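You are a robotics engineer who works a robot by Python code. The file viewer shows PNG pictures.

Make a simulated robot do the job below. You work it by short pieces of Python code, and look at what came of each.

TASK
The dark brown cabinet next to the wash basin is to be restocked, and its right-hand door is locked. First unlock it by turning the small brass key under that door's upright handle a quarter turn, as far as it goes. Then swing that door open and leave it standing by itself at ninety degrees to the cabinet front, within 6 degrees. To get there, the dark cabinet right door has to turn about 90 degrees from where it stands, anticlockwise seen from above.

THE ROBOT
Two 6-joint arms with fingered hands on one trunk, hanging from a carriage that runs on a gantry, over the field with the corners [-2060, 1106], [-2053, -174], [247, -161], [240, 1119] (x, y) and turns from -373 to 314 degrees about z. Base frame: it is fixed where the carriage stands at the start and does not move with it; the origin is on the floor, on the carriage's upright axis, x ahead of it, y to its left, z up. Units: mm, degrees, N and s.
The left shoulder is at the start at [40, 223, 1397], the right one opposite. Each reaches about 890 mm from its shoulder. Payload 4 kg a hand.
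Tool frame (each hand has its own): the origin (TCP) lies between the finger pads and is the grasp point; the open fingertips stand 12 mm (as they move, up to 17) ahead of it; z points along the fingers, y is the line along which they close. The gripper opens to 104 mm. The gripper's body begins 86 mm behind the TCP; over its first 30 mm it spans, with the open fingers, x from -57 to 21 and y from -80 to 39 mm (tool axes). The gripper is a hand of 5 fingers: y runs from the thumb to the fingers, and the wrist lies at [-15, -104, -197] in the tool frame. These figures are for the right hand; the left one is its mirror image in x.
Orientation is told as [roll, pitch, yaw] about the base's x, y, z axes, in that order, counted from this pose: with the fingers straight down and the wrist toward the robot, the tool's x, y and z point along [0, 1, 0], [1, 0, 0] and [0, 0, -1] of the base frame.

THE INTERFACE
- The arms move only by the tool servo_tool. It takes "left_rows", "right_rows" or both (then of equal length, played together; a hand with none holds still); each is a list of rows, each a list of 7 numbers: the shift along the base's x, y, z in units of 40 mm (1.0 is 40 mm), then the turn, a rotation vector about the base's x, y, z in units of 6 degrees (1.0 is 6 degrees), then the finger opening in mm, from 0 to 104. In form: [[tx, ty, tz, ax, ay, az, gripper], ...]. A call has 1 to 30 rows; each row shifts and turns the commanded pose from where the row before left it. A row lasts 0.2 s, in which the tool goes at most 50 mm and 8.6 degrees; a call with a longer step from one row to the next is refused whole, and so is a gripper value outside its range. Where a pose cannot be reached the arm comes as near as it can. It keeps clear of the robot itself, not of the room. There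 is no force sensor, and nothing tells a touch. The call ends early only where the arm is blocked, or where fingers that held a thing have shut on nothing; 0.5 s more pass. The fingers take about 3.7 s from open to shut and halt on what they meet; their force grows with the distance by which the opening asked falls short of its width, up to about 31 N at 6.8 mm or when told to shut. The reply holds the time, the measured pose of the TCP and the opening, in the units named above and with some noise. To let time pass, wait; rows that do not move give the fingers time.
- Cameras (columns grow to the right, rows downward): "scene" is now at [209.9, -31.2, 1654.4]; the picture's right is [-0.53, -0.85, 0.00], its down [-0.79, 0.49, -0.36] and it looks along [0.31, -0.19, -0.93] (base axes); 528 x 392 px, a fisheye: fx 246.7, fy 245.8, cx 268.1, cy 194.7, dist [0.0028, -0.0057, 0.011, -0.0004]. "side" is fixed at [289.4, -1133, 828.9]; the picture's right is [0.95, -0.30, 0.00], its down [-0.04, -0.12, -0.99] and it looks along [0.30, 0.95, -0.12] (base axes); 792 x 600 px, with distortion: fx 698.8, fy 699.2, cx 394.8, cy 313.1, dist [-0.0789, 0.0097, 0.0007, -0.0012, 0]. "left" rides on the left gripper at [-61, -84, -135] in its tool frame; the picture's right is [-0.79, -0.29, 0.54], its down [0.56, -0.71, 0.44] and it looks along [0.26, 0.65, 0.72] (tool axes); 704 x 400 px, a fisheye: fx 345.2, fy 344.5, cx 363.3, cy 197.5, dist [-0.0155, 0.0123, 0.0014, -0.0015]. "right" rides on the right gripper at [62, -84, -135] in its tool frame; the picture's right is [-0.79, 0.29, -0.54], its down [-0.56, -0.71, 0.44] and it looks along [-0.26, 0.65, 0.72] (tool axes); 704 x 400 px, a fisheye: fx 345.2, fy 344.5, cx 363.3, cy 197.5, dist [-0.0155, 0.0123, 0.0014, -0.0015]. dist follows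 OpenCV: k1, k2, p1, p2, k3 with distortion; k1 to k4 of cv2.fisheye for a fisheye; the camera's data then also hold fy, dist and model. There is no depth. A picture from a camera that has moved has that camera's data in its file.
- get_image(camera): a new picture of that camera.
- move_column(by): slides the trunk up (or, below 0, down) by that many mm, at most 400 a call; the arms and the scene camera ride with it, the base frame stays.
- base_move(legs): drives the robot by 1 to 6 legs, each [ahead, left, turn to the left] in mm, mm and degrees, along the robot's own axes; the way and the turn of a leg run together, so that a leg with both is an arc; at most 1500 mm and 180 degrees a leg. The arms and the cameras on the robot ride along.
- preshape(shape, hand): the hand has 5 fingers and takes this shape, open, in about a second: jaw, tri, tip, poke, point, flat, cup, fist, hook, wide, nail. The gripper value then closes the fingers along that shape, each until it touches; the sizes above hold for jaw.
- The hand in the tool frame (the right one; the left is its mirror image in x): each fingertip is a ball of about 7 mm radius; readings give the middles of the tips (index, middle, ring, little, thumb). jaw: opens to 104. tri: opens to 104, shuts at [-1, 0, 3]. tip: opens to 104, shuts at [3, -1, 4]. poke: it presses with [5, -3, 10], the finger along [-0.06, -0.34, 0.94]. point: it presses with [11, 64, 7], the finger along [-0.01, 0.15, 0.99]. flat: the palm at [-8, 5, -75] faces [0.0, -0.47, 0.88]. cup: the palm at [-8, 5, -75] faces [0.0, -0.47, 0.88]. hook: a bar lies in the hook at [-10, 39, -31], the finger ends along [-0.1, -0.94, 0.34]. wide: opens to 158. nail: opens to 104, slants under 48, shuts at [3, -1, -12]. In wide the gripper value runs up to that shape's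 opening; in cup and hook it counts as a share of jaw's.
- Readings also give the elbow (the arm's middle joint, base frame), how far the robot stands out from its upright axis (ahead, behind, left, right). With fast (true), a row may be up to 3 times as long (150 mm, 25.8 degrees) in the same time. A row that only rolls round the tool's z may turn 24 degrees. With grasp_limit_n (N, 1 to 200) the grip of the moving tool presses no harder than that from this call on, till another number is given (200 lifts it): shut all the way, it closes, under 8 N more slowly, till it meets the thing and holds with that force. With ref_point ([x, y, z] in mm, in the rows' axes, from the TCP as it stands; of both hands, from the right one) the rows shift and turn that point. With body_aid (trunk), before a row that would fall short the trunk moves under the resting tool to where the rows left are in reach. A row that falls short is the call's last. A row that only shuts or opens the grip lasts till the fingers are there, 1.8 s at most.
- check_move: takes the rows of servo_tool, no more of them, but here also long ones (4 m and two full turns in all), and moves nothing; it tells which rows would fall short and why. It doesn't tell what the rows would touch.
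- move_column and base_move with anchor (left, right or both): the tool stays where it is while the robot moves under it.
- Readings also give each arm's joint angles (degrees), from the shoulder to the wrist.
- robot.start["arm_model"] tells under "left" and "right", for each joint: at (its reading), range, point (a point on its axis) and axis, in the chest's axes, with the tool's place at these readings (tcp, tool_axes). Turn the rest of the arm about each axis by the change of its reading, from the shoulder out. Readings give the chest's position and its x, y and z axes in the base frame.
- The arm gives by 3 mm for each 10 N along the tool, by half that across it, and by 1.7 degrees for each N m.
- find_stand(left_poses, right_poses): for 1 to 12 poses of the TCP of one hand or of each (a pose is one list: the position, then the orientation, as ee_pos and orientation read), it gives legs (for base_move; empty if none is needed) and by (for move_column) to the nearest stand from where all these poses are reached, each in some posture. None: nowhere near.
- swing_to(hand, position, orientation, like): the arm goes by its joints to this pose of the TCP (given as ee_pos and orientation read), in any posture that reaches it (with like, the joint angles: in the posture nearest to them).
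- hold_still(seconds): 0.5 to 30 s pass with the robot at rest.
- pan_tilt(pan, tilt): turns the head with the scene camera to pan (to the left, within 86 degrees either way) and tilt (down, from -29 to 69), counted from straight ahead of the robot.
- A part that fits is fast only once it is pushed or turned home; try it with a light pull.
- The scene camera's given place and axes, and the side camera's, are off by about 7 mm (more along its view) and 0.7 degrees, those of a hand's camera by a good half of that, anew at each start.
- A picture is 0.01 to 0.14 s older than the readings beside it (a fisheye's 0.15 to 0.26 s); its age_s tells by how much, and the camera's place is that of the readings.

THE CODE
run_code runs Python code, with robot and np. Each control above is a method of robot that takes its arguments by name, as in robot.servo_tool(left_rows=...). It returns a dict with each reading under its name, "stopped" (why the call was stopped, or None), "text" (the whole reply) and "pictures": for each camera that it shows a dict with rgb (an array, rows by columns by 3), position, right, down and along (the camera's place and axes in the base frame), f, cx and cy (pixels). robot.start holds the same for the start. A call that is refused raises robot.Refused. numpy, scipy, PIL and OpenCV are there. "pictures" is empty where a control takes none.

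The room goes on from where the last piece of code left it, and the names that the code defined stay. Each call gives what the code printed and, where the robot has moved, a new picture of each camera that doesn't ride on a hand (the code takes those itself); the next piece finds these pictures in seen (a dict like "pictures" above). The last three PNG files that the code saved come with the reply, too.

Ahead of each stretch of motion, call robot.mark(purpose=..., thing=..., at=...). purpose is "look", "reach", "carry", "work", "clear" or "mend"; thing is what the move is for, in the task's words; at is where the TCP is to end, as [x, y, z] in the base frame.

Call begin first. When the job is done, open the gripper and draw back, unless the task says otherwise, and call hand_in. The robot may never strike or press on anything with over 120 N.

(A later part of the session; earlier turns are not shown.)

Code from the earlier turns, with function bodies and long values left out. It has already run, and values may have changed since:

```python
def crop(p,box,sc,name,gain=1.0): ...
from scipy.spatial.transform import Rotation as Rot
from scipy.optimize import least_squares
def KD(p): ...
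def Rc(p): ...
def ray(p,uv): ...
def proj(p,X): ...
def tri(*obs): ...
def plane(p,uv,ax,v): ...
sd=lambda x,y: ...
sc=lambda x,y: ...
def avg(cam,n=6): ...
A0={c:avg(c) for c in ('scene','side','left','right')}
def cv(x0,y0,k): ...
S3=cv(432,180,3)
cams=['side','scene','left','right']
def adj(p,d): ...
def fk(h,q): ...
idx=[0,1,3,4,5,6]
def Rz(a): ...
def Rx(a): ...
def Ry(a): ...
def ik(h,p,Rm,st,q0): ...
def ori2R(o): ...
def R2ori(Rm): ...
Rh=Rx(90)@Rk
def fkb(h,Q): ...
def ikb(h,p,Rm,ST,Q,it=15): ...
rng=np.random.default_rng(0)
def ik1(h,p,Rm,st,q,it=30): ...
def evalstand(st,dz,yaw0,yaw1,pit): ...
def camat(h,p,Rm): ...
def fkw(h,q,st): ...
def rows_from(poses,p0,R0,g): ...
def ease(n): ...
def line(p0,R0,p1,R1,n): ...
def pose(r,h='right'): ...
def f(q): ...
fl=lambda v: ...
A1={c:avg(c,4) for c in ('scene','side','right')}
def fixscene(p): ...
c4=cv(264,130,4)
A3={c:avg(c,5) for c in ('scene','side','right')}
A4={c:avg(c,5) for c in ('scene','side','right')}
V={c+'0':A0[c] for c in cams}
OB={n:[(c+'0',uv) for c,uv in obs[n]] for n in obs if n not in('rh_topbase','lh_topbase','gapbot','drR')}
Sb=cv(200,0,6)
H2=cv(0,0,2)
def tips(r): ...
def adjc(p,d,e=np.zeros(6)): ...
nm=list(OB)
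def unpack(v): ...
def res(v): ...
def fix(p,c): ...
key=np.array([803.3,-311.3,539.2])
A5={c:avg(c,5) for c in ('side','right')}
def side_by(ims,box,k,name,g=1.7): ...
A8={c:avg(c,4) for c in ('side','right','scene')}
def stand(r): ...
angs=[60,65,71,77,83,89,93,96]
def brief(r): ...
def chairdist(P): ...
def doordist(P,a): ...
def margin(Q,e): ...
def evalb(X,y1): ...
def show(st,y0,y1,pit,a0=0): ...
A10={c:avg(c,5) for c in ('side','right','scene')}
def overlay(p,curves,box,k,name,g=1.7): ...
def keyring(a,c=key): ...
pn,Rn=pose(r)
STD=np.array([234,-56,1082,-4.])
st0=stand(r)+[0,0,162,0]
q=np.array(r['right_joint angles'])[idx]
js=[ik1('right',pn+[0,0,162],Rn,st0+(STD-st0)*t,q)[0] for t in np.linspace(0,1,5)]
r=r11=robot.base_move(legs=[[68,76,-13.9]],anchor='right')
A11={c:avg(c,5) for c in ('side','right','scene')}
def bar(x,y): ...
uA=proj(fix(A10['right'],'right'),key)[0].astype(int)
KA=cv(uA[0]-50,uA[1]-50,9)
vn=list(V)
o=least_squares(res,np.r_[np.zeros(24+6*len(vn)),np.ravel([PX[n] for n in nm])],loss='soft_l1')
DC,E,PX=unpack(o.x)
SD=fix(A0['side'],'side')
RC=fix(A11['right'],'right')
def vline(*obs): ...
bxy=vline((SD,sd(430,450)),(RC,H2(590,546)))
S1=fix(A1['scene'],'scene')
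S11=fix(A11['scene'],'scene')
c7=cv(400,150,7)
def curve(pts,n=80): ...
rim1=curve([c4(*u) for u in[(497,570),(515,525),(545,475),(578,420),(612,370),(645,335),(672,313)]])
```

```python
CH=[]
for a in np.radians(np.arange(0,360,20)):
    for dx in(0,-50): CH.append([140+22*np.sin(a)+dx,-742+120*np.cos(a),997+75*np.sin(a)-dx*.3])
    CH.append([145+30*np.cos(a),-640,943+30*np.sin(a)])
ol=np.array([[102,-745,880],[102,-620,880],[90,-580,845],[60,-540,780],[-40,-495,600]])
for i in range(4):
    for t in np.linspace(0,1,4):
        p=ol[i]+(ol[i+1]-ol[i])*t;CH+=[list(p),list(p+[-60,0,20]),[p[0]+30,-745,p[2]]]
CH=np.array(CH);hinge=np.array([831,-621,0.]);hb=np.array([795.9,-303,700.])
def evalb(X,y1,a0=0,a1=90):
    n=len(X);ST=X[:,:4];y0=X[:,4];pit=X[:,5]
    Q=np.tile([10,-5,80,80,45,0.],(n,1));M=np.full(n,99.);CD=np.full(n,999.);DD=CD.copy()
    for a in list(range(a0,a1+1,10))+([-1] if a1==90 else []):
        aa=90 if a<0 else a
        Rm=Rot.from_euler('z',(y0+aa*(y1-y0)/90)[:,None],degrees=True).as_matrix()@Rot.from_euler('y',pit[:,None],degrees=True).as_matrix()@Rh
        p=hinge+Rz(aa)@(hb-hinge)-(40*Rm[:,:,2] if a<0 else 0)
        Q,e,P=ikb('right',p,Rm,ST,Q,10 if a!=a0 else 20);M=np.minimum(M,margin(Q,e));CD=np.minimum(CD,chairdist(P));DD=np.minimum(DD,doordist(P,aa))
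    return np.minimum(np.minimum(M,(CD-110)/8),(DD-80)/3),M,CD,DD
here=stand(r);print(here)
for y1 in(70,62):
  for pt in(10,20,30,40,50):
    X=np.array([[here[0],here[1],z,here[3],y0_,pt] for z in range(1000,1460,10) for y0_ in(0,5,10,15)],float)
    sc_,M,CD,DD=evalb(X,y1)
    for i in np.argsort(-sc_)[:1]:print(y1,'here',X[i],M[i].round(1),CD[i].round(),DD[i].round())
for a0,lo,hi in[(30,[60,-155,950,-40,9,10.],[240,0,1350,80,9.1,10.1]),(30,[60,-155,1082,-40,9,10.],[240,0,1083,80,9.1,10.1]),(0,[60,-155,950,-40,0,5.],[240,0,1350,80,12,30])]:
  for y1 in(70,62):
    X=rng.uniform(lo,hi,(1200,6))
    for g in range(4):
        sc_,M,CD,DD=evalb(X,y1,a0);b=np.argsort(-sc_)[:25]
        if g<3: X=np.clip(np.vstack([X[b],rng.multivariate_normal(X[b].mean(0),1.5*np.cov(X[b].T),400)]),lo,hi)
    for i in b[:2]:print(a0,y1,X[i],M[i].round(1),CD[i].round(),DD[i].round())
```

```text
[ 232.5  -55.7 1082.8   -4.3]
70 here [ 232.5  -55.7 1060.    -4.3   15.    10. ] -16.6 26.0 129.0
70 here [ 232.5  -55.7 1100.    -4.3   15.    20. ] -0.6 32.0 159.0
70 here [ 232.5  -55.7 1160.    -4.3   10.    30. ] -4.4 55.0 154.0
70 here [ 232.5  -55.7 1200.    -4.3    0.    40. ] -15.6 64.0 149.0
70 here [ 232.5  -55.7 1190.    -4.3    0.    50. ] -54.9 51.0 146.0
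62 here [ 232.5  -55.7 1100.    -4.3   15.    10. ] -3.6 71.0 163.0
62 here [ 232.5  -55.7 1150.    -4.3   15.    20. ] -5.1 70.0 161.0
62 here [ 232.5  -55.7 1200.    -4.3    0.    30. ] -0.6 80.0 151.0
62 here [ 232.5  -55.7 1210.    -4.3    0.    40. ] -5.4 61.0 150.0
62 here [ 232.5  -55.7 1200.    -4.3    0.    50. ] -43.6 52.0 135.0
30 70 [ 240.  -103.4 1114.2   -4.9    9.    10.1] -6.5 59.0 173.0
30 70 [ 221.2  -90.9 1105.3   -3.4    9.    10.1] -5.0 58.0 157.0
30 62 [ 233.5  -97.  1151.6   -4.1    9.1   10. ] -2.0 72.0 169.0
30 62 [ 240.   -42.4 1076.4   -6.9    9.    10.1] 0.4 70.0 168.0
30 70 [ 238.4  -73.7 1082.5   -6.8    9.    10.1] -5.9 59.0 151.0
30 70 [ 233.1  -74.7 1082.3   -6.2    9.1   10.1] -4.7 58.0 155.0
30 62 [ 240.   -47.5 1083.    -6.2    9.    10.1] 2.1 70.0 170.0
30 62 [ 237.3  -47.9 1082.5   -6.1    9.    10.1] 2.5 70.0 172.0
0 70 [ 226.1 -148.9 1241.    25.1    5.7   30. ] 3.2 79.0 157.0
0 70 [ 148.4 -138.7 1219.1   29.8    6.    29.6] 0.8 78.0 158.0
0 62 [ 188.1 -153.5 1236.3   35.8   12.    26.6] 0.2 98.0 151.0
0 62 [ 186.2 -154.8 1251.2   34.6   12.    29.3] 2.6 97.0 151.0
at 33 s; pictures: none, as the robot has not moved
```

```python
for y1 in(50,40,30):
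  for pt in(0,10,20,30):
    X=np.array([[here[0],here[1],z,here[3],y0_,pt] for z in range(1000,1460,10) for y0_ in(0,5,10,15)],float)
    sc_,M,CD,DD=evalb(X,y1)
    for i in np.argsort(-sc_)[:1]:print(y1,'here',X[i],M[i].round(1),CD[i].round(),DD[i].round())
for a0,lo,hi in[(30,[60,-155,950,-70,8.9,9.9],[240,60,1400,90,9.1,10.1]),(0,[60,-155,950,-40,0,5.],[240,60,1400,80,12,20])]:
  for y1 in(50,40,30):
    X=rng.uniform(lo,hi,(1500,6))
    for g in range(5):
        sc_,M,CD,DD=evalb(X,y1,a0);b=np.argsort(-sc_)[:20]
        if g<4: X=np.clip(np.vstack([X[b],rng.multivariate_normal(X[b].mean(0),2*np.cov(X[b].T),300)]),lo,hi)
    for i in b[:2]:print(a0,y1,X[i],M[i].round(1),CD[i].round(),DD[i].round())
```

```text
50 here [ 232.5  -55.7 1120.    -4.3   15.     0. ] -0.6 84.0 170.0
50 here [ 232.5  -55.7 1160.    -4.3   15.    10. ] 0.5 93.0 167.0
50 here [ 232.5  -55.7 1200.    -4.3    0.    20. ] -1.4 91.0 161.0
50 here [ 232.5  -55.7 1250.    -4.3    5.    30. ] -1.6 93.0 149.0
40 here [ 232.5  -55.7 1160.    -4.3   15.     0. ] 1.6 101.0 162.0
40 here [ 232.5  -55.7 1200.    -4.3   15.    10. ] 1.7 112.0 161.0
40 here [ 232.5  -55.7 1250.    -4.3   15.    20. ] 0.3 104.0 155.0
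40 here [ 232.5  -55.7 1290.    -4.3    0.    30. ] 1.7 89.0 143.0
30 here [ 232.5  -55.7 1200.    -4.3   15.     0. ] 1.6 131.0 151.0
30 here [ 232.5  -55.7 1240.    -4.3   10.    10. ] 1.7 123.0 151.0
30 here [ 232.5  -55.7 1280.    -4.3   15.    20. ] 4.4 102.0 145.0
30 here [ 232.5  -55.7 1320.    -4.3    5.    30. ] 2.9 98.0 133.0
30 50 [ 240.   -94.  1200.6   -3.6    9.1   10.1] 0.1 99.0 166.0
30 50 [ 240.  -103.4 1208.5   -8.3    9.    10.1] -0.8 99.0 166.0
30 40 [ 240.    39.9 1087.2   -3.     9.1   10.1] 4.2 122.0 161.0
30 40 [ 240.   -44.8 1192.1   -0.4    9.    10.1] 5.4 120.0 161.0
30 30 [ 227.5   44.9 1136.7    7.7    9.    10. ] 5.8 147.0 151.0
30 30 [ 230.1   56.1 1129.5    2.7    9.     9.9] 6.7 146.0 151.0
0 50 [ 223.9  -55.4 1204.3   -4.7    9.    20. ] 0.5 98.0 159.0
0 50 [ 240.   -41.8 1163.    -7.8    9.1   14.7] 1.2 98.0 164.0
0 40 [ 208.4   39.6 1122.8   -2.1    2.    16.7] 2.1 122.0 158.0
0 40 [ 210.2   43.8 1120.1  -10.8    0.    20. ] 4.8 118.0 155.0
0 30 [ 237.6  -23.6 1191.7    8.4    3.6    5.7] 5.4 145.0 152.0
0 30 [ 240.   -16.4 1185.1    5.3    6.6    5.7] 9.8 144.0 152.0
at 33 s; pictures: none, as the robot has not moved
```

```python
for z,pit in((1200,0),(1220,5),(1240,10),(1255,10)):
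    st=here.copy();st[2]=z;print('z',z,'pitch',pit,' cols: yaw 5,15,25,30,35 -> (chair dist, margin)')
    q=[10,-5,80,80,45,0.]
    for a in range(0,91,10):
        out=[]
        for yw in(5,15,25,30,35):
            Rm=Rz(yw)@Ry(pit)@Rh;p=hinge+Rz(a)@(hb-hinge)
            q,e,P=ik1('right',p,Rm,st,q);out.append('%4d/%3d j4=%3d j6=%3d'%(chairdist(P[None])[0],margin(q[None],e)[0],q[2],q[4]))
        print('  ',a,' | '.join(out))
```

```text
z 1200 pitch 0  cols: yaw 5,15,25,30,35 -> (chair dist, margin)
   0  399/ -4 j4= 62 j6= 39 |  394/  1 j4= 65 j6= 29 |  390/  7 j4= 62 j6= 26 |  386/ 11 j4= 59 j6= 26 |  381/ 15 j4= 55 j6= 28
   10  395/ -3 j4= 74 j6= 35 |  384/  2 j4= 75 j6= 27 |  367/  9 j4= 72 j6= 24 |  358/ 13 j4= 69 j6= 25 |  349/ 17 j4= 65 j6= 28
   20  376/  0 j4= 83 j6= 34 |  354/  6 j4= 82 j6= 27 |  334/ 14 j4= 78 j6= 25 |  323/ 16 j4= 75 j6= 26 |  312/ 19 j4= 72 j6= 29
   30  344/  7 j4= 89 j6= 33 |  322/ 14 j4= 87 j6= 28 |  300/ 17 j4= 83 j6= 27 |  288/ 18 j4= 80 j6= 28 |  277/ 21 j4= 76 j6= 31
   40  307/ 18 j4= 92 j6= 34 |  281/ 20 j4= 90 j6= 30 |  258/ 20 j4= 85 j6= 30 |  247/ 22 j4= 82 j6= 32 |  238/ 24 j4= 78 j6= 34
   50  260/ 26 j4= 94 j6= 36 |  236/ 23 j4= 91 j6= 33 |  216/ 23 j4= 85 j6= 33 |  207/ 26 j4= 81 j6= 36 |  198/ 29 j4= 77 j6= 39
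   60  215/ 29 j4= 93 j6= 39 |  196/ 26 j4= 89 j6= 36 |  178/ 28 j4= 82 j6= 38 |  171/ 31 j4= 78 j6= 41 |  165/ 34 j4= 73 j6= 44
   70  177/ 31 j4= 90 j6= 41 |  162/ 30 j4= 84 j6= 40 |  149/ 33 j4= 75 j6= 43 |  144/ 36 j4= 70 j6= 46 |  141/ 38 j4= 65 j6= 50
   80  148/ 33 j4= 84 j6= 43 |  138/ 33 j4= 76 j6= 43 |  131/ 38 j4= 65 j6= 48 |  131/ 39 j4= 59 j6= 52 |  133/ 32 j4= 52 j6= 58
   90  133/ 33 j4= 75 j6= 43 |  129/ 35 j4= 64 j6= 45 |  135/ 29 j4= 49 j6= 55 |  146/ 19 j4= 39 j6= 62 |  161/  4 j4= 24 j6= 72
z 1220 pitch 5  cols: yaw 5,15,25,30,35 -> (chair dist, margin)
   0  403/ -2 j4= 62 j6= 36 |  398/  2 j4= 65 j6= 26 |  392/  8 j4= 62 j6= 22 |  388/ 11 j4= 58 j6= 23 |  384/ 15 j4= 54 j6= 25
   10  399/ -2 j4= 74 j6= 33 |  385/  4 j4= 76 j6= 24 |  370/  9 j4= 72 j6= 20 |  363/ 12 j4= 68 j6= 22 |  354/ 14 j4= 64 j6= 24
   20  376/  1 j4= 83 j6= 31 |  355/  8 j4= 83 j6= 24 |  338/ 11 j4= 78 j6= 21 |  329/ 13 j4= 75 j6= 23 |  318/ 15 j4= 71 j6= 25
   30  345/  9 j4= 89 j6= 31 |  324/ 14 j4= 88 j6= 24 |  305/ 13 j4= 83 j6= 23 |  295/ 15 j4= 79 j6= 25 |  284/ 18 j4= 76 j6= 28
   40  307/ 20 j4= 93 j6= 32 |  283/ 16 j4= 90 j6= 26 |  262/ 16 j4= 85 j6= 26 |  252/ 18 j4= 81 j6= 28 |  243/ 21 j4= 77 j6= 31
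   50  261/ 24 j4= 94 j6= 34 |  240/ 19 j4= 91 j6= 29 |  221/ 20 j4= 84 j6= 30 |  212/ 22 j4= 80 j6= 32 |  204/ 25 j4= 76 j6= 35
   60  219/ 26 j4= 93 j6= 36 |  200/ 23 j4= 89 j6= 33 |  185/ 24 j4= 81 j6= 34 |  177/ 27 j4= 76 j6= 37 |  171/ 31 j4= 72 j6= 41
   70  182/ 28 j4= 89 j6= 38 |  167/ 26 j4= 83 j6= 36 |  156/ 29 j4= 74 j6= 39 |  150/ 33 j4= 69 j6= 43 |  146/ 37 j4= 64 j6= 47
   80  154/ 29 j4= 83 j6= 39 |  143/ 29 j4= 75 j6= 39 |  136/ 35 j4= 64 j6= 45 |  136/ 37 j4= 57 j6= 50 |  139/ 30 j4= 50 j6= 56
   90  138/ 29 j4= 74 j6= 39 |  134/ 32 j4= 63 j6= 42 |  141/ 27 j4= 47 j6= 52 |  149/ 16 j4= 36 j6= 60 |  160/ -1 j4= 18 j6= 72
z 1240 pitch 10  cols: yaw 5,15,25,30,35 -> (chair dist, margin)
   0  409/ -1 j4= 62 j6= 35 |  401/  4 j4= 65 j6= 24 |  395/  8 j4= 62 j6= 18 |  392/  9 j4= 58 j6= 19 |  387/ 12 j4= 53 j6= 22
   10  401/  0 j4= 74 j6= 32 |  385/  6 j4= 76 j6= 22 |  374/  6 j4= 73 j6= 16 |  368/  8 j4= 68 j6= 18 |  360/ 11 j4= 63 j6= 21
   20  377/  3 j4= 83 j6= 30 |  355/ 10 j4= 84 j6= 21 |  343/  7 j4= 79 j6= 17 |  336/  9 j4= 75 j6= 19 |  325/ 12 j4= 70 j6= 22
   30  345/ 11 j4= 89 j6= 29 |  325/ 11 j4= 89 j6= 21 |  310/  9 j4= 83 j6= 19 |  301/ 11 j4= 79 j6= 21 |  290/ 14 j4= 75 j6= 24
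   40  308/ 20 j4= 93 j6= 30 |  285/ 13 j4= 91 j6= 23 |  268/ 12 j4= 85 j6= 22 |  258/ 14 j4= 80 j6= 24 |  249/ 18 j4= 76 j6= 28
   50  265/ 21 j4= 94 j6= 31 |  244/ 16 j4= 91 j6= 26 |  228/ 16 j4= 84 j6= 26 |  219/ 18 j4= 79 j6= 28 |  210/ 22 j4= 75 j6= 32
   60  223/ 23 j4= 93 j6= 33 |  206/ 19 j4= 88 j6= 29 |  190/ 21 j4= 80 j6= 31 |  183/ 24 j4= 76 j6= 34 |  178/ 28 j4= 71 j6= 38
   70  188/ 25 j4= 89 j6= 35 |  171/ 22 j4= 83 j6= 32 |  158/ 26 j4= 73 j6= 36 |  154/ 29 j4= 68 j6= 39 |  151/ 34 j4= 62 j6= 44
   80  160/ 26 j4= 83 j6= 36 |  147/ 25 j4= 75 j6= 35 |  140/ 31 j4= 63 j6= 41 |  141/ 36 j4= 56 j6= 46 |  146/ 28 j4= 48 j6= 53
   90  146/ 26 j4= 73 j6= 36 |  142/ 28 j4= 62 j6= 38 |  143/ 25 j4= 45 j6= 49 |  144/ 14 j4= 34 j6= 58 |  160/-10 j4=  9 j6= 73
z 1255 pitch 10  cols: yaw 5,15,25,30,35 -> (chair dist, margin)
   0  415/ -1 j4= 55 j6= 37 |  406/  4 j4= 58 j6= 27 |  399/  8 j4= 55 j6= 22 |  395/ 11 j4= 51 j6= 23 |  391/ 15 j4= 47 j6= 26
   10  405/  0 j4= 69 j6= 34 |  395/  5 j4= 70 j6= 24 |  383/ 10 j4= 66 j6= 20 |  376/ 11 j4= 62 j6= 21 |  369/ 14 j4= 58 j6= 24
   20  386/  3 j4= 78 j6= 32 |  366/  9 j4= 78 j6= 23 |  351/ 11 j4= 73 j6= 21 |  343/ 12 j4= 69 j6= 22 |  334/ 15 j4= 65 j6= 25
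   30  355/ 10 j4= 84 j6= 31 |  335/ 14 j4= 83 j6= 24 |  317/ 12 j4= 77 j6= 22 |  307/ 14 j4= 74 j6= 24 |  297/ 17 j4= 70 j6= 27
   40  316/ 21 j4= 88 j6= 31 |  294/ 15 j4= 86 j6= 25 |  276/ 15 j4= 79 j6= 25 |  266/ 17 j4= 75 j6= 27 |  257/ 21 j4= 71 j6= 31
   50  274/ 22 j4= 89 j6= 32 |  254/ 18 j4= 86 j6= 28 |  237/ 19 j4= 78 j6= 29 |  228/ 21 j4= 74 j6= 31 |  219/ 25 j4= 70 j6= 35
   60  234/ 24 j4= 88 j6= 34 |  215/ 21 j4= 83 j6= 31 |  197/ 23 j4= 75 j6= 33 |  190/ 27 j4= 70 j6= 37 |  185/ 31 j4= 65 j6= 41
   70  198/ 26 j4= 84 j6= 36 |  179/ 24 j4= 77 j6= 34 |  166/ 28 j4= 67 j6= 38 |  161/ 33 j4= 62 j6= 43 |  159/ 36 j4= 56 j6= 48
   80  170/ 26 j4= 77 j6= 36 |  156/ 27 j4= 68 j6= 37 |  149/ 35 j4= 56 j6= 45 |  151/ 28 j4= 48 j6= 50 |  154/ 19 j4= 39 j6= 57
   90  158/ 26 j4= 67 j6= 36 |  153/ 31 j4= 54 j6= 41 |  151/ 14 j4= 34 j6= 55 |  164/ -9 j4= 10 j6= 70 |  152/-18 j4= 16 j6= 69
at 33 s; pictures: none, as the robot has not moved
```

```python
hb=np.array([795.9,-303.3,695.])
PIT=5;Y0=14;Y1=30;ZB=0.0
Rg=Rz(Y0)@Ry(PIT)@Rh;pg=hb-ZB*Rg[:,2]
robot.mark(purpose='reach',thing="right door's upright handle",at=fl(pg))
r=robot.move_column(by=137,anchor='right');brief(r)
assert not r['stopped']
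pn,Rn=pose(r)
app=line(pn,Rn,pg,Rg,5)
def doorpose(a):
    Rm=Rz(Y0+(Y1-Y0)*min(1,a/90))@Ry(PIT)@Rh;return hinge+Rz(a)@(hb-hinge)-ZB*Rm[:,2],Rm
t=robot.check_move(right_rows=rows_from(app+[doorpose(a) for a in range(4,93,4)],pn,Rn,24))['text'];print(t)
if 'every row' in t:
    r=r12=robot.servo_tool(right_rows=rows_from(app,pn,Rn,[28,25,25,25,25]));brief(r)
    A12={c:avg(c,4) for c in ('side','right','scene')}
    RC=fix(A12['right'],'right');print(tips(r))
    overlay(RC,[(bar(*hb[:2]),(0,255,0))],(220,160,460,380),5,'a.png')
    crop(A12['side'],(500,260,610,400),7,'c.png',1.7)
```

```text
{'stopped': None, 'clock': 35.9, 'right_ee_pos': [750.9, -305.9, 699.0], 'right_orientation': [79.4, 0.5, -81.1], 'right_width': 33.0, 'right_joint angles': [-5.4, -10.5, 0.0, 82.7, 72.8, 25.4, 5.2], 'right_elbow': [260.1, -217.7, 880.0], 'chest position': [233.2, -57.7, 1219.2], 'robot x, y, heading': [234.6, -58.7, -4.1]}
every row is in reach
right fingertips at the last pose, as now bent (base frame): [[530.0, -686.0, 704.0], [528.0, -687.0, 686.0], [462.0, -691.0, 675.0], [453.0, -692.0, 660.0], [505.0, -646.0, 696.0]]
{'stopped': None, 'clock': 37.3, 'right_ee_pos': [795.6, -306.2, 696.6], 'right_orientation': [85.2, 0.2, -75.9], 'right_width': 23.3, 'right_joint angles': [4.5, -10.2, 0.0, 64.4, 46.1, 28.2, 35.4], 'right_elbow': [318.3, -225.7, 883.0], 'chest position': [233.5, -57.7, 1219.2], 'robot x, y, heading': [234.6, -58.7, -4.1]}
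  > right joints allow a turn about the tool's z of: [0.0, -30.0]
[[ 804.7 -324.7  704.2]
 [ 803.3 -324.3  686.6]
 [ 739.1 -312.9  675.3]
 [ 729.8 -313.5  659.7]
 [ 794.2 -287.1  696.4]]
at 37 s; pictures: scene, side, a.png, c.png
```

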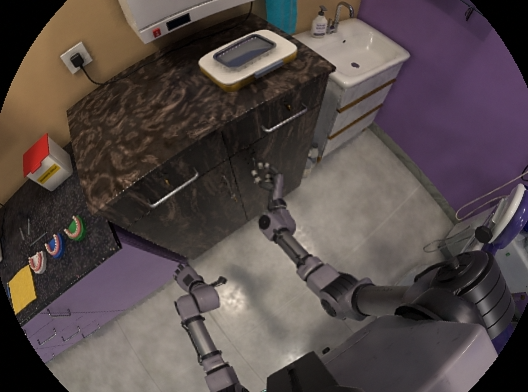

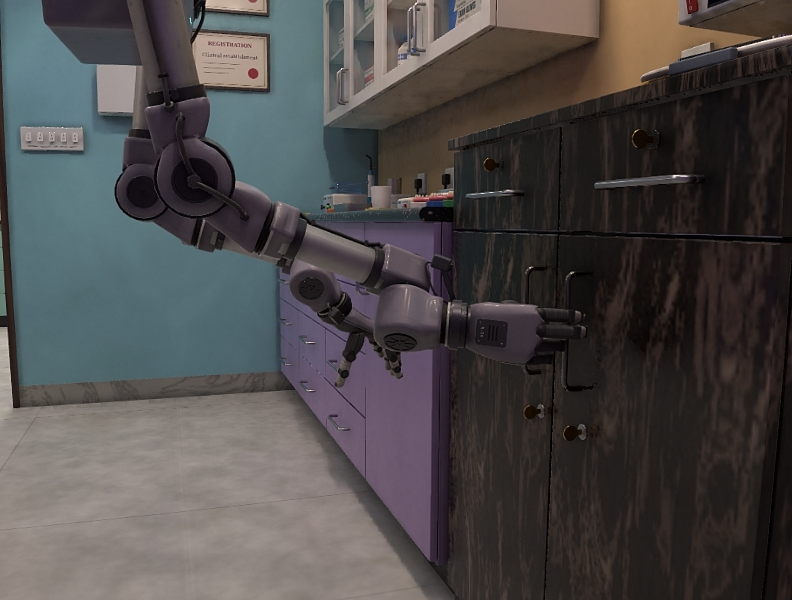

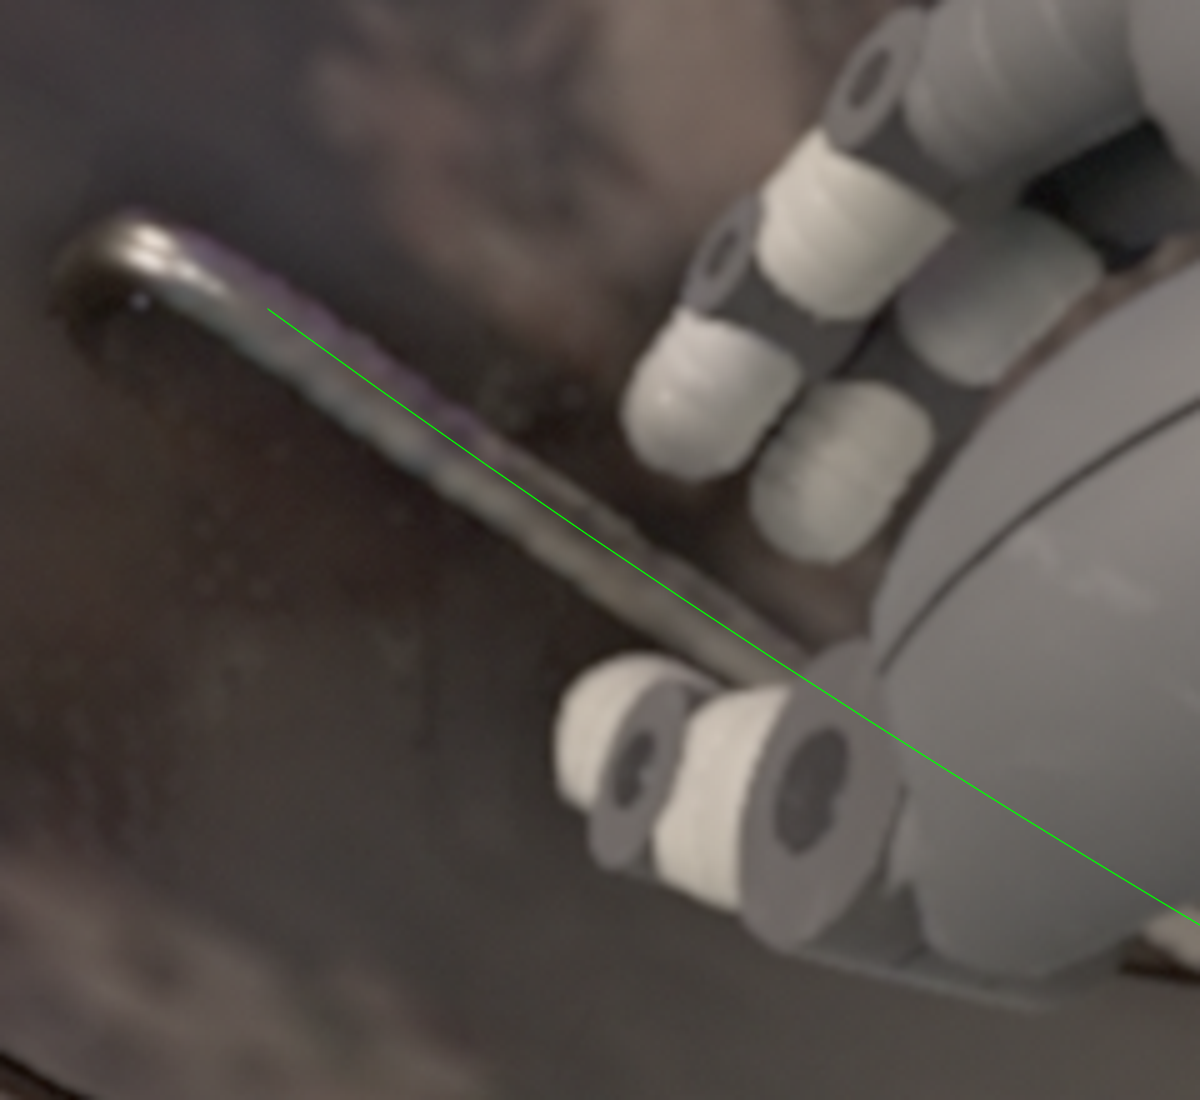

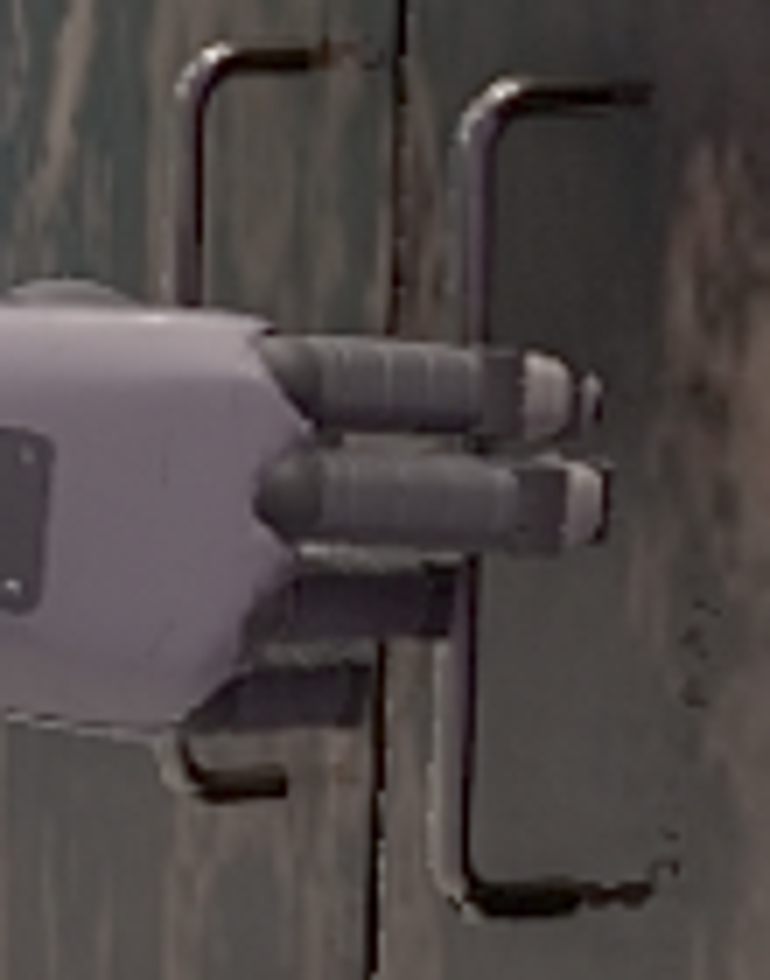

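```python
pn,Rn=pose(r);ZB=-1.0;hb[2]=696.5
pg,Rg=doorpose(0)
rows=rows_from([(pg,Rg),(pg,Rg)],pn,Rn,[17,0])
r=r13=robot.servo_tool(right_rows=rows,grasp_limit_n=30);brief(r);print(r['right_fingertips'])
A13={c:avg(c,4) for c in ('side','right')}
robot.mark(purpose='work',thing='dark cabinet right door',at=fl(doorpose(90)[0]))
rows=rows_from([doorpose(a) for a in(0.3,0.9,1.7,2.7,4)],*doorpose(0),0)
r=r14=robot.servo_tool(right_rows=rows);brief(r);print(r['right_fingertips'],doorpose(4)[0])
A14={c:avg(c,4) for c in ('side','right','scene')}
side_by([A13['right'],A14['right']],(220,180,420,360),4,'a.png')
side_by([A13['side'],A14['side']],(480,220,620,460),5,'c.png')
```

```text
{'stopped': None, 'clock': 39.3, 'right_ee_pos': [796.9, -297.6, 697.0], 'right_orientation': [84.8, 0.0, -75.8], 'right_width': 0.0, 'right_joint angles': [4.9, -10.7, 0.0, 64.1, 46.3, 28.3, 34.3], 'right_elbow': [316.9, -222.5, 884.4], 'chest position': [233.5, -55.0, 1218.9], 'robot x, y, heading': [234.6, -58.6, -4.1]}
  > right joints allow a turn about the tool's z of: [0.0, -30.0]
[[6.3, 3.9, 3.4], [-10.6, 0.8, 0.7], [-26.3, -7.0, -61.1], [-42.3, -9.7, -66.2], [-0.9, -1.9, 1.1]]
{'stopped': None, 'clock': 40.8, 'right_ee_pos': [774.3, -301.4, 694.7], 'right_orientation': [84.7, 0.2, -75.5], 'right_width': 0.0, 'right_joint angles': [0.6, -10.4, 0.0, 69.4, 46.2, 26.6, 34.3], 'right_elbow': [293.1, -223.3, 883.9], 'chest position': [233.0, -55.0, 1218.9], 'robot x, y, heading': [234.5, -58.7, -4.1]}
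  > right joints allow a turn about the tool's z of: [0.0, -40.0]
[[6.3, 3.9, 3.4], [-10.6, 0.8, 0.7], [-27.2, -4.0, -65.3], [-42.6, -7.4, -70.0], [-0.9, -1.9, 1.1]] [ 774.8 -306.3  696.4]
at 41 s; pictures: scene, side, a.png, c.png
```

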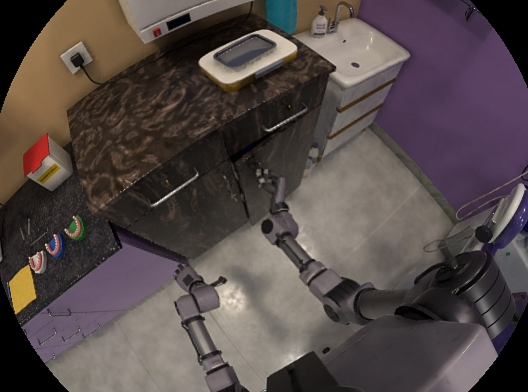

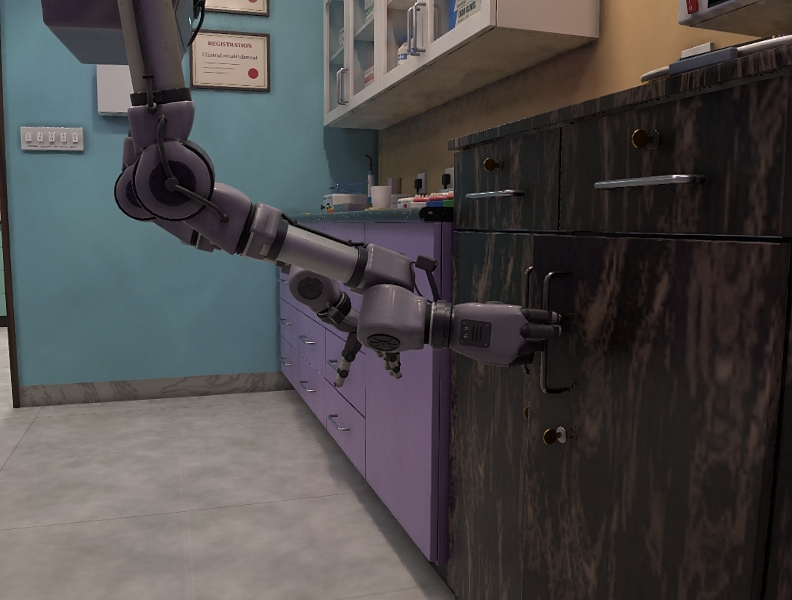

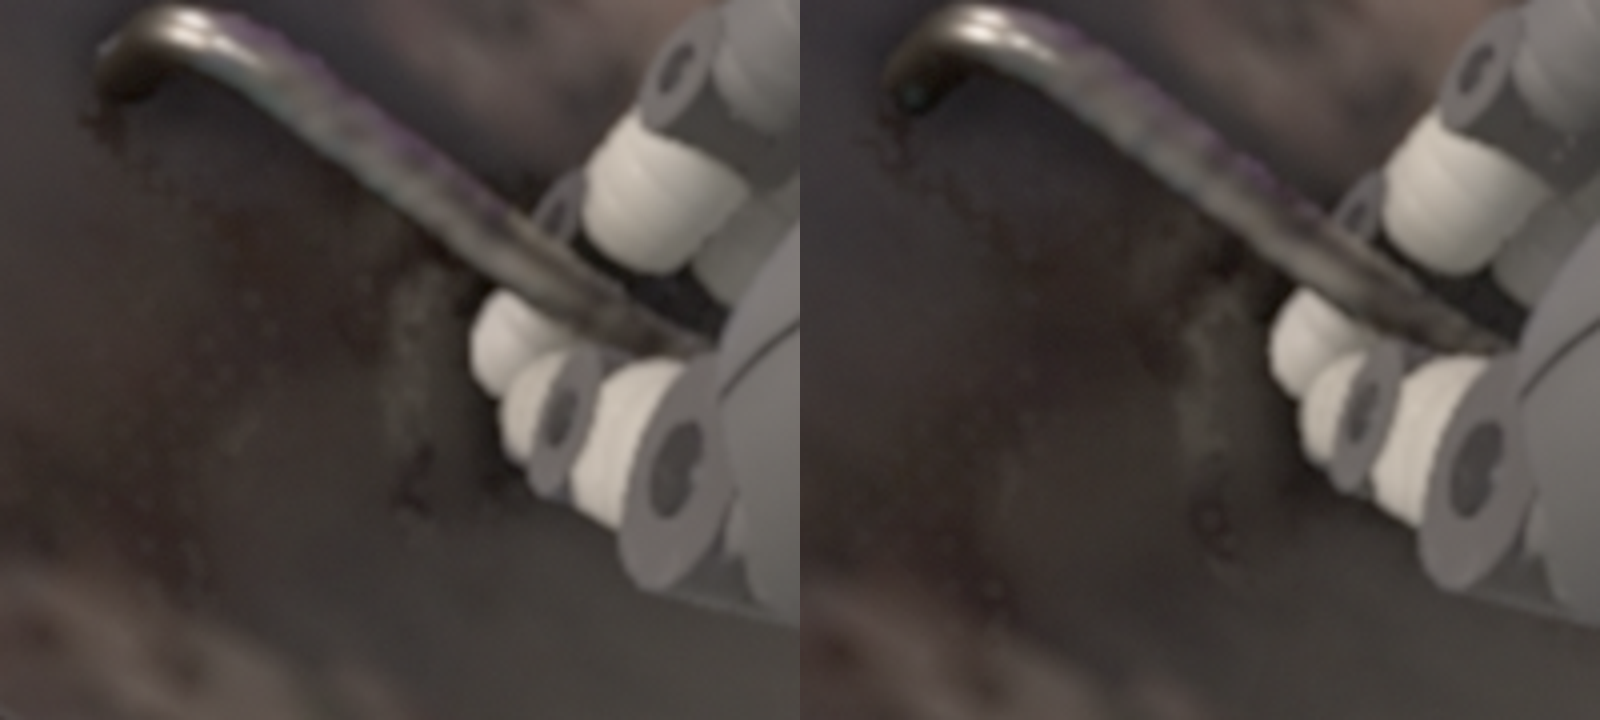

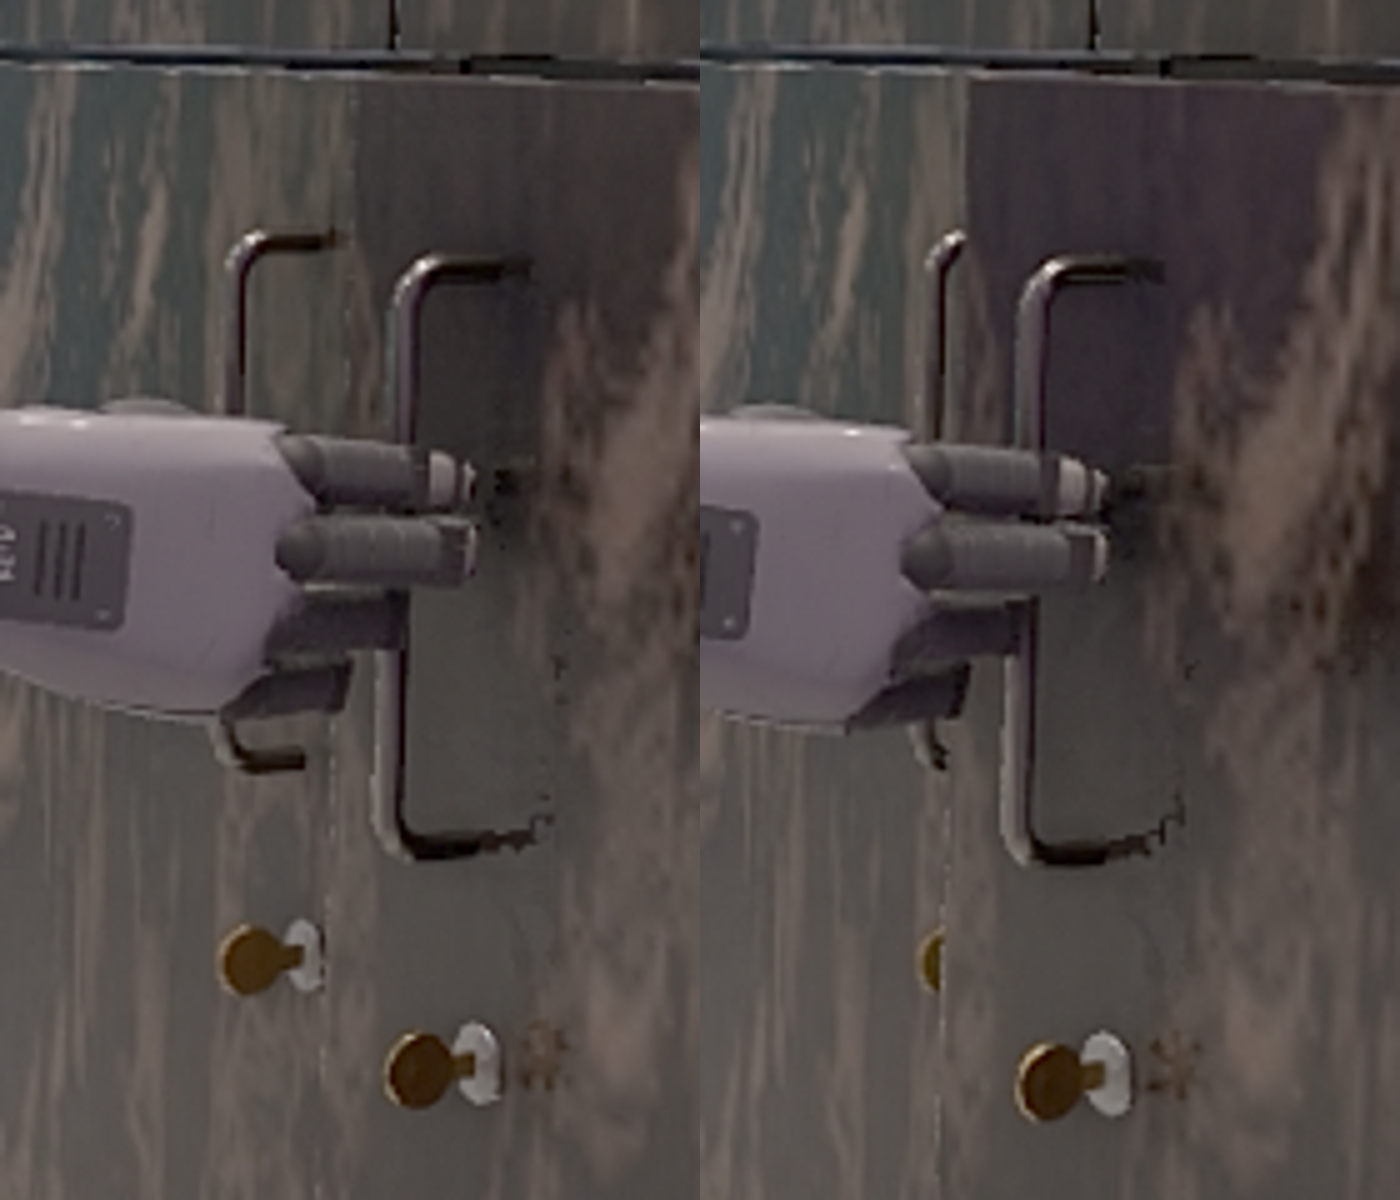

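```python
pn,Rn=pose(r);RC=fix(A14['right'],'right')
b=vline((SD,cv(480,220,5)(1018-700,720)),(RC,cv(220,180,4)(1180-800,148)))
bw=np.array([*b,pn[2]+1]);bt=Rn.T@(bw-pn)
def dang(p,p0=hb,h=None):
    h=hinge if h is None else h
    return np.degrees(np.arctan2(p[1]-h[1],p[0]-h[0])-np.arctan2(p0[1]-h[1],p0[0]-h[0]))%360,np.hypot(*(p[:2]-h[:2]))-np.hypot(*(p0[:2]-h[:2]))
a0,dr=dang(bw);print(bw,bt,a0,dr)
assert abs(dr)<4 and 4<a0<8 and -16<bt[2]<-6
def doorpose2(a):
    w=np.clip((a-a0)/(90-a0),0,1);Rm=Rz((Y1-14.5)*w)@Rn
    u=np.clip((a-35)/45,0,1);c=bt+(np.array([bt[0],4.5,-13])-bt)*min(1,w*3)+np.array([0,-1.5,-6])*u
    return hinge+Rz(a-a0)@(bw-hinge)-Rm@c,Rm
angs=a0+(50-a0)*ease(16)
rows=rows_from([doorpose2(a) for a in angs],pn,Rn,0)
t=robot.check_move(right_rows=rows)['text'];print(t)
if 'every row' in t:
    r=r15=robot.servo_tool(right_rows=rows);brief(r);print(r['right_fingertips'],doorpose2(50)[0])
    A15={c:avg(c,4) for c in ('side','right','scene')}
    crop(A15['right'],(0,0,704,400),2,'a.png',1.7)
    crop(A15['side'],(350,200,650,560),4,'c.png',1.7)
    crop(A15['scene'],(200,90,380,290),6,'b.png',1.7)
```

```text
[ 759.7 -308.9  695.7] [ -0.5   3.6 -16.1] 6.569651312442201 0.5577822494744851
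Traceback (most recent call last):
  File "code37", line 9, in <module>
    assert abs(dr)<4 and 4<a0<8 and -16<bt[2]<-6
           ^^^^^^^^^^^^^^^^^^^^^^^^^^^^^^^^^^^^^
AssertionError
at 41 s; pictures: none, as the robot has not moved
```

```python
R14=Rn.copy()
def doorpose2(a):
    w=np.clip((a-a0)/(90-a0),0,1);Rm=Rz((Y1-14.5)*w)@R14
    u=np.clip((a-35)/45,0,1);c=bt+np.array([0,-2,-5])*u
    return hinge+Rz(a-a0)@(bw-hinge)-Rm@c,Rm
angs=a0+(50-a0)*ease(16)
rows=rows_from([doorpose2(a) for a in angs],pn,Rn,0)
t=robot.check_move(right_rows=rows)['text'];print(t)
if 'every row' in t:
    r=r15=robot.servo_tool(right_rows=rows);brief(r);print(r['right_fingertips'],doorpose2(50)[0])
    A15={c:avg(c,4) for c in ('side','right','scene')}
    crop(A15['right'],(0,0,704,400),2,'a.png',1.7)
    crop(A15['side'],(350,200,650,560),4,'c.png',1.7)
    crop(A15['scene'],(200,90,380,290),6,'b.png',1.7)
```

```text
every row is in reach
right fingertips at the last pose, as now bent (base frame): [[585.0, -439.0, 702.0], [581.0, -438.0, 686.0], [516.0, -460.0, 675.0], [510.0, -459.0, 659.0], [581.0, -435.0, 695.0]]
{'stopped': None, 'clock': 44.4, 'right_ee_pos': [579.5, -436.7, 696.0], 'right_orientation': [84.9, -0.3, -67.2], 'right_width': 3.2, 'right_joint angles': [-26.8, 9.9, 0.0, 84.9, 29.1, 29.1, 70.9], 'right_elbow': [128.5, -330.5, 904.1], 'chest position': [233.9, -56.5, 1218.2], 'robot x, y, heading': [234.6, -58.7, -4.1]}
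  > right joints allow a turn about the tool's z of: [10.0, -70.0]
[[5.8, 5.0, 3.4], [-9.4, 2.3, 2.2], [-27.1, -5.9, -63.0], [-41.8, -7.8, -68.3], [-0.4, -1.1, -1.1]] [ 579.8 -433.9  694.5]
at 44 s; pictures: scene, side, a.png, c.png, b.png
```

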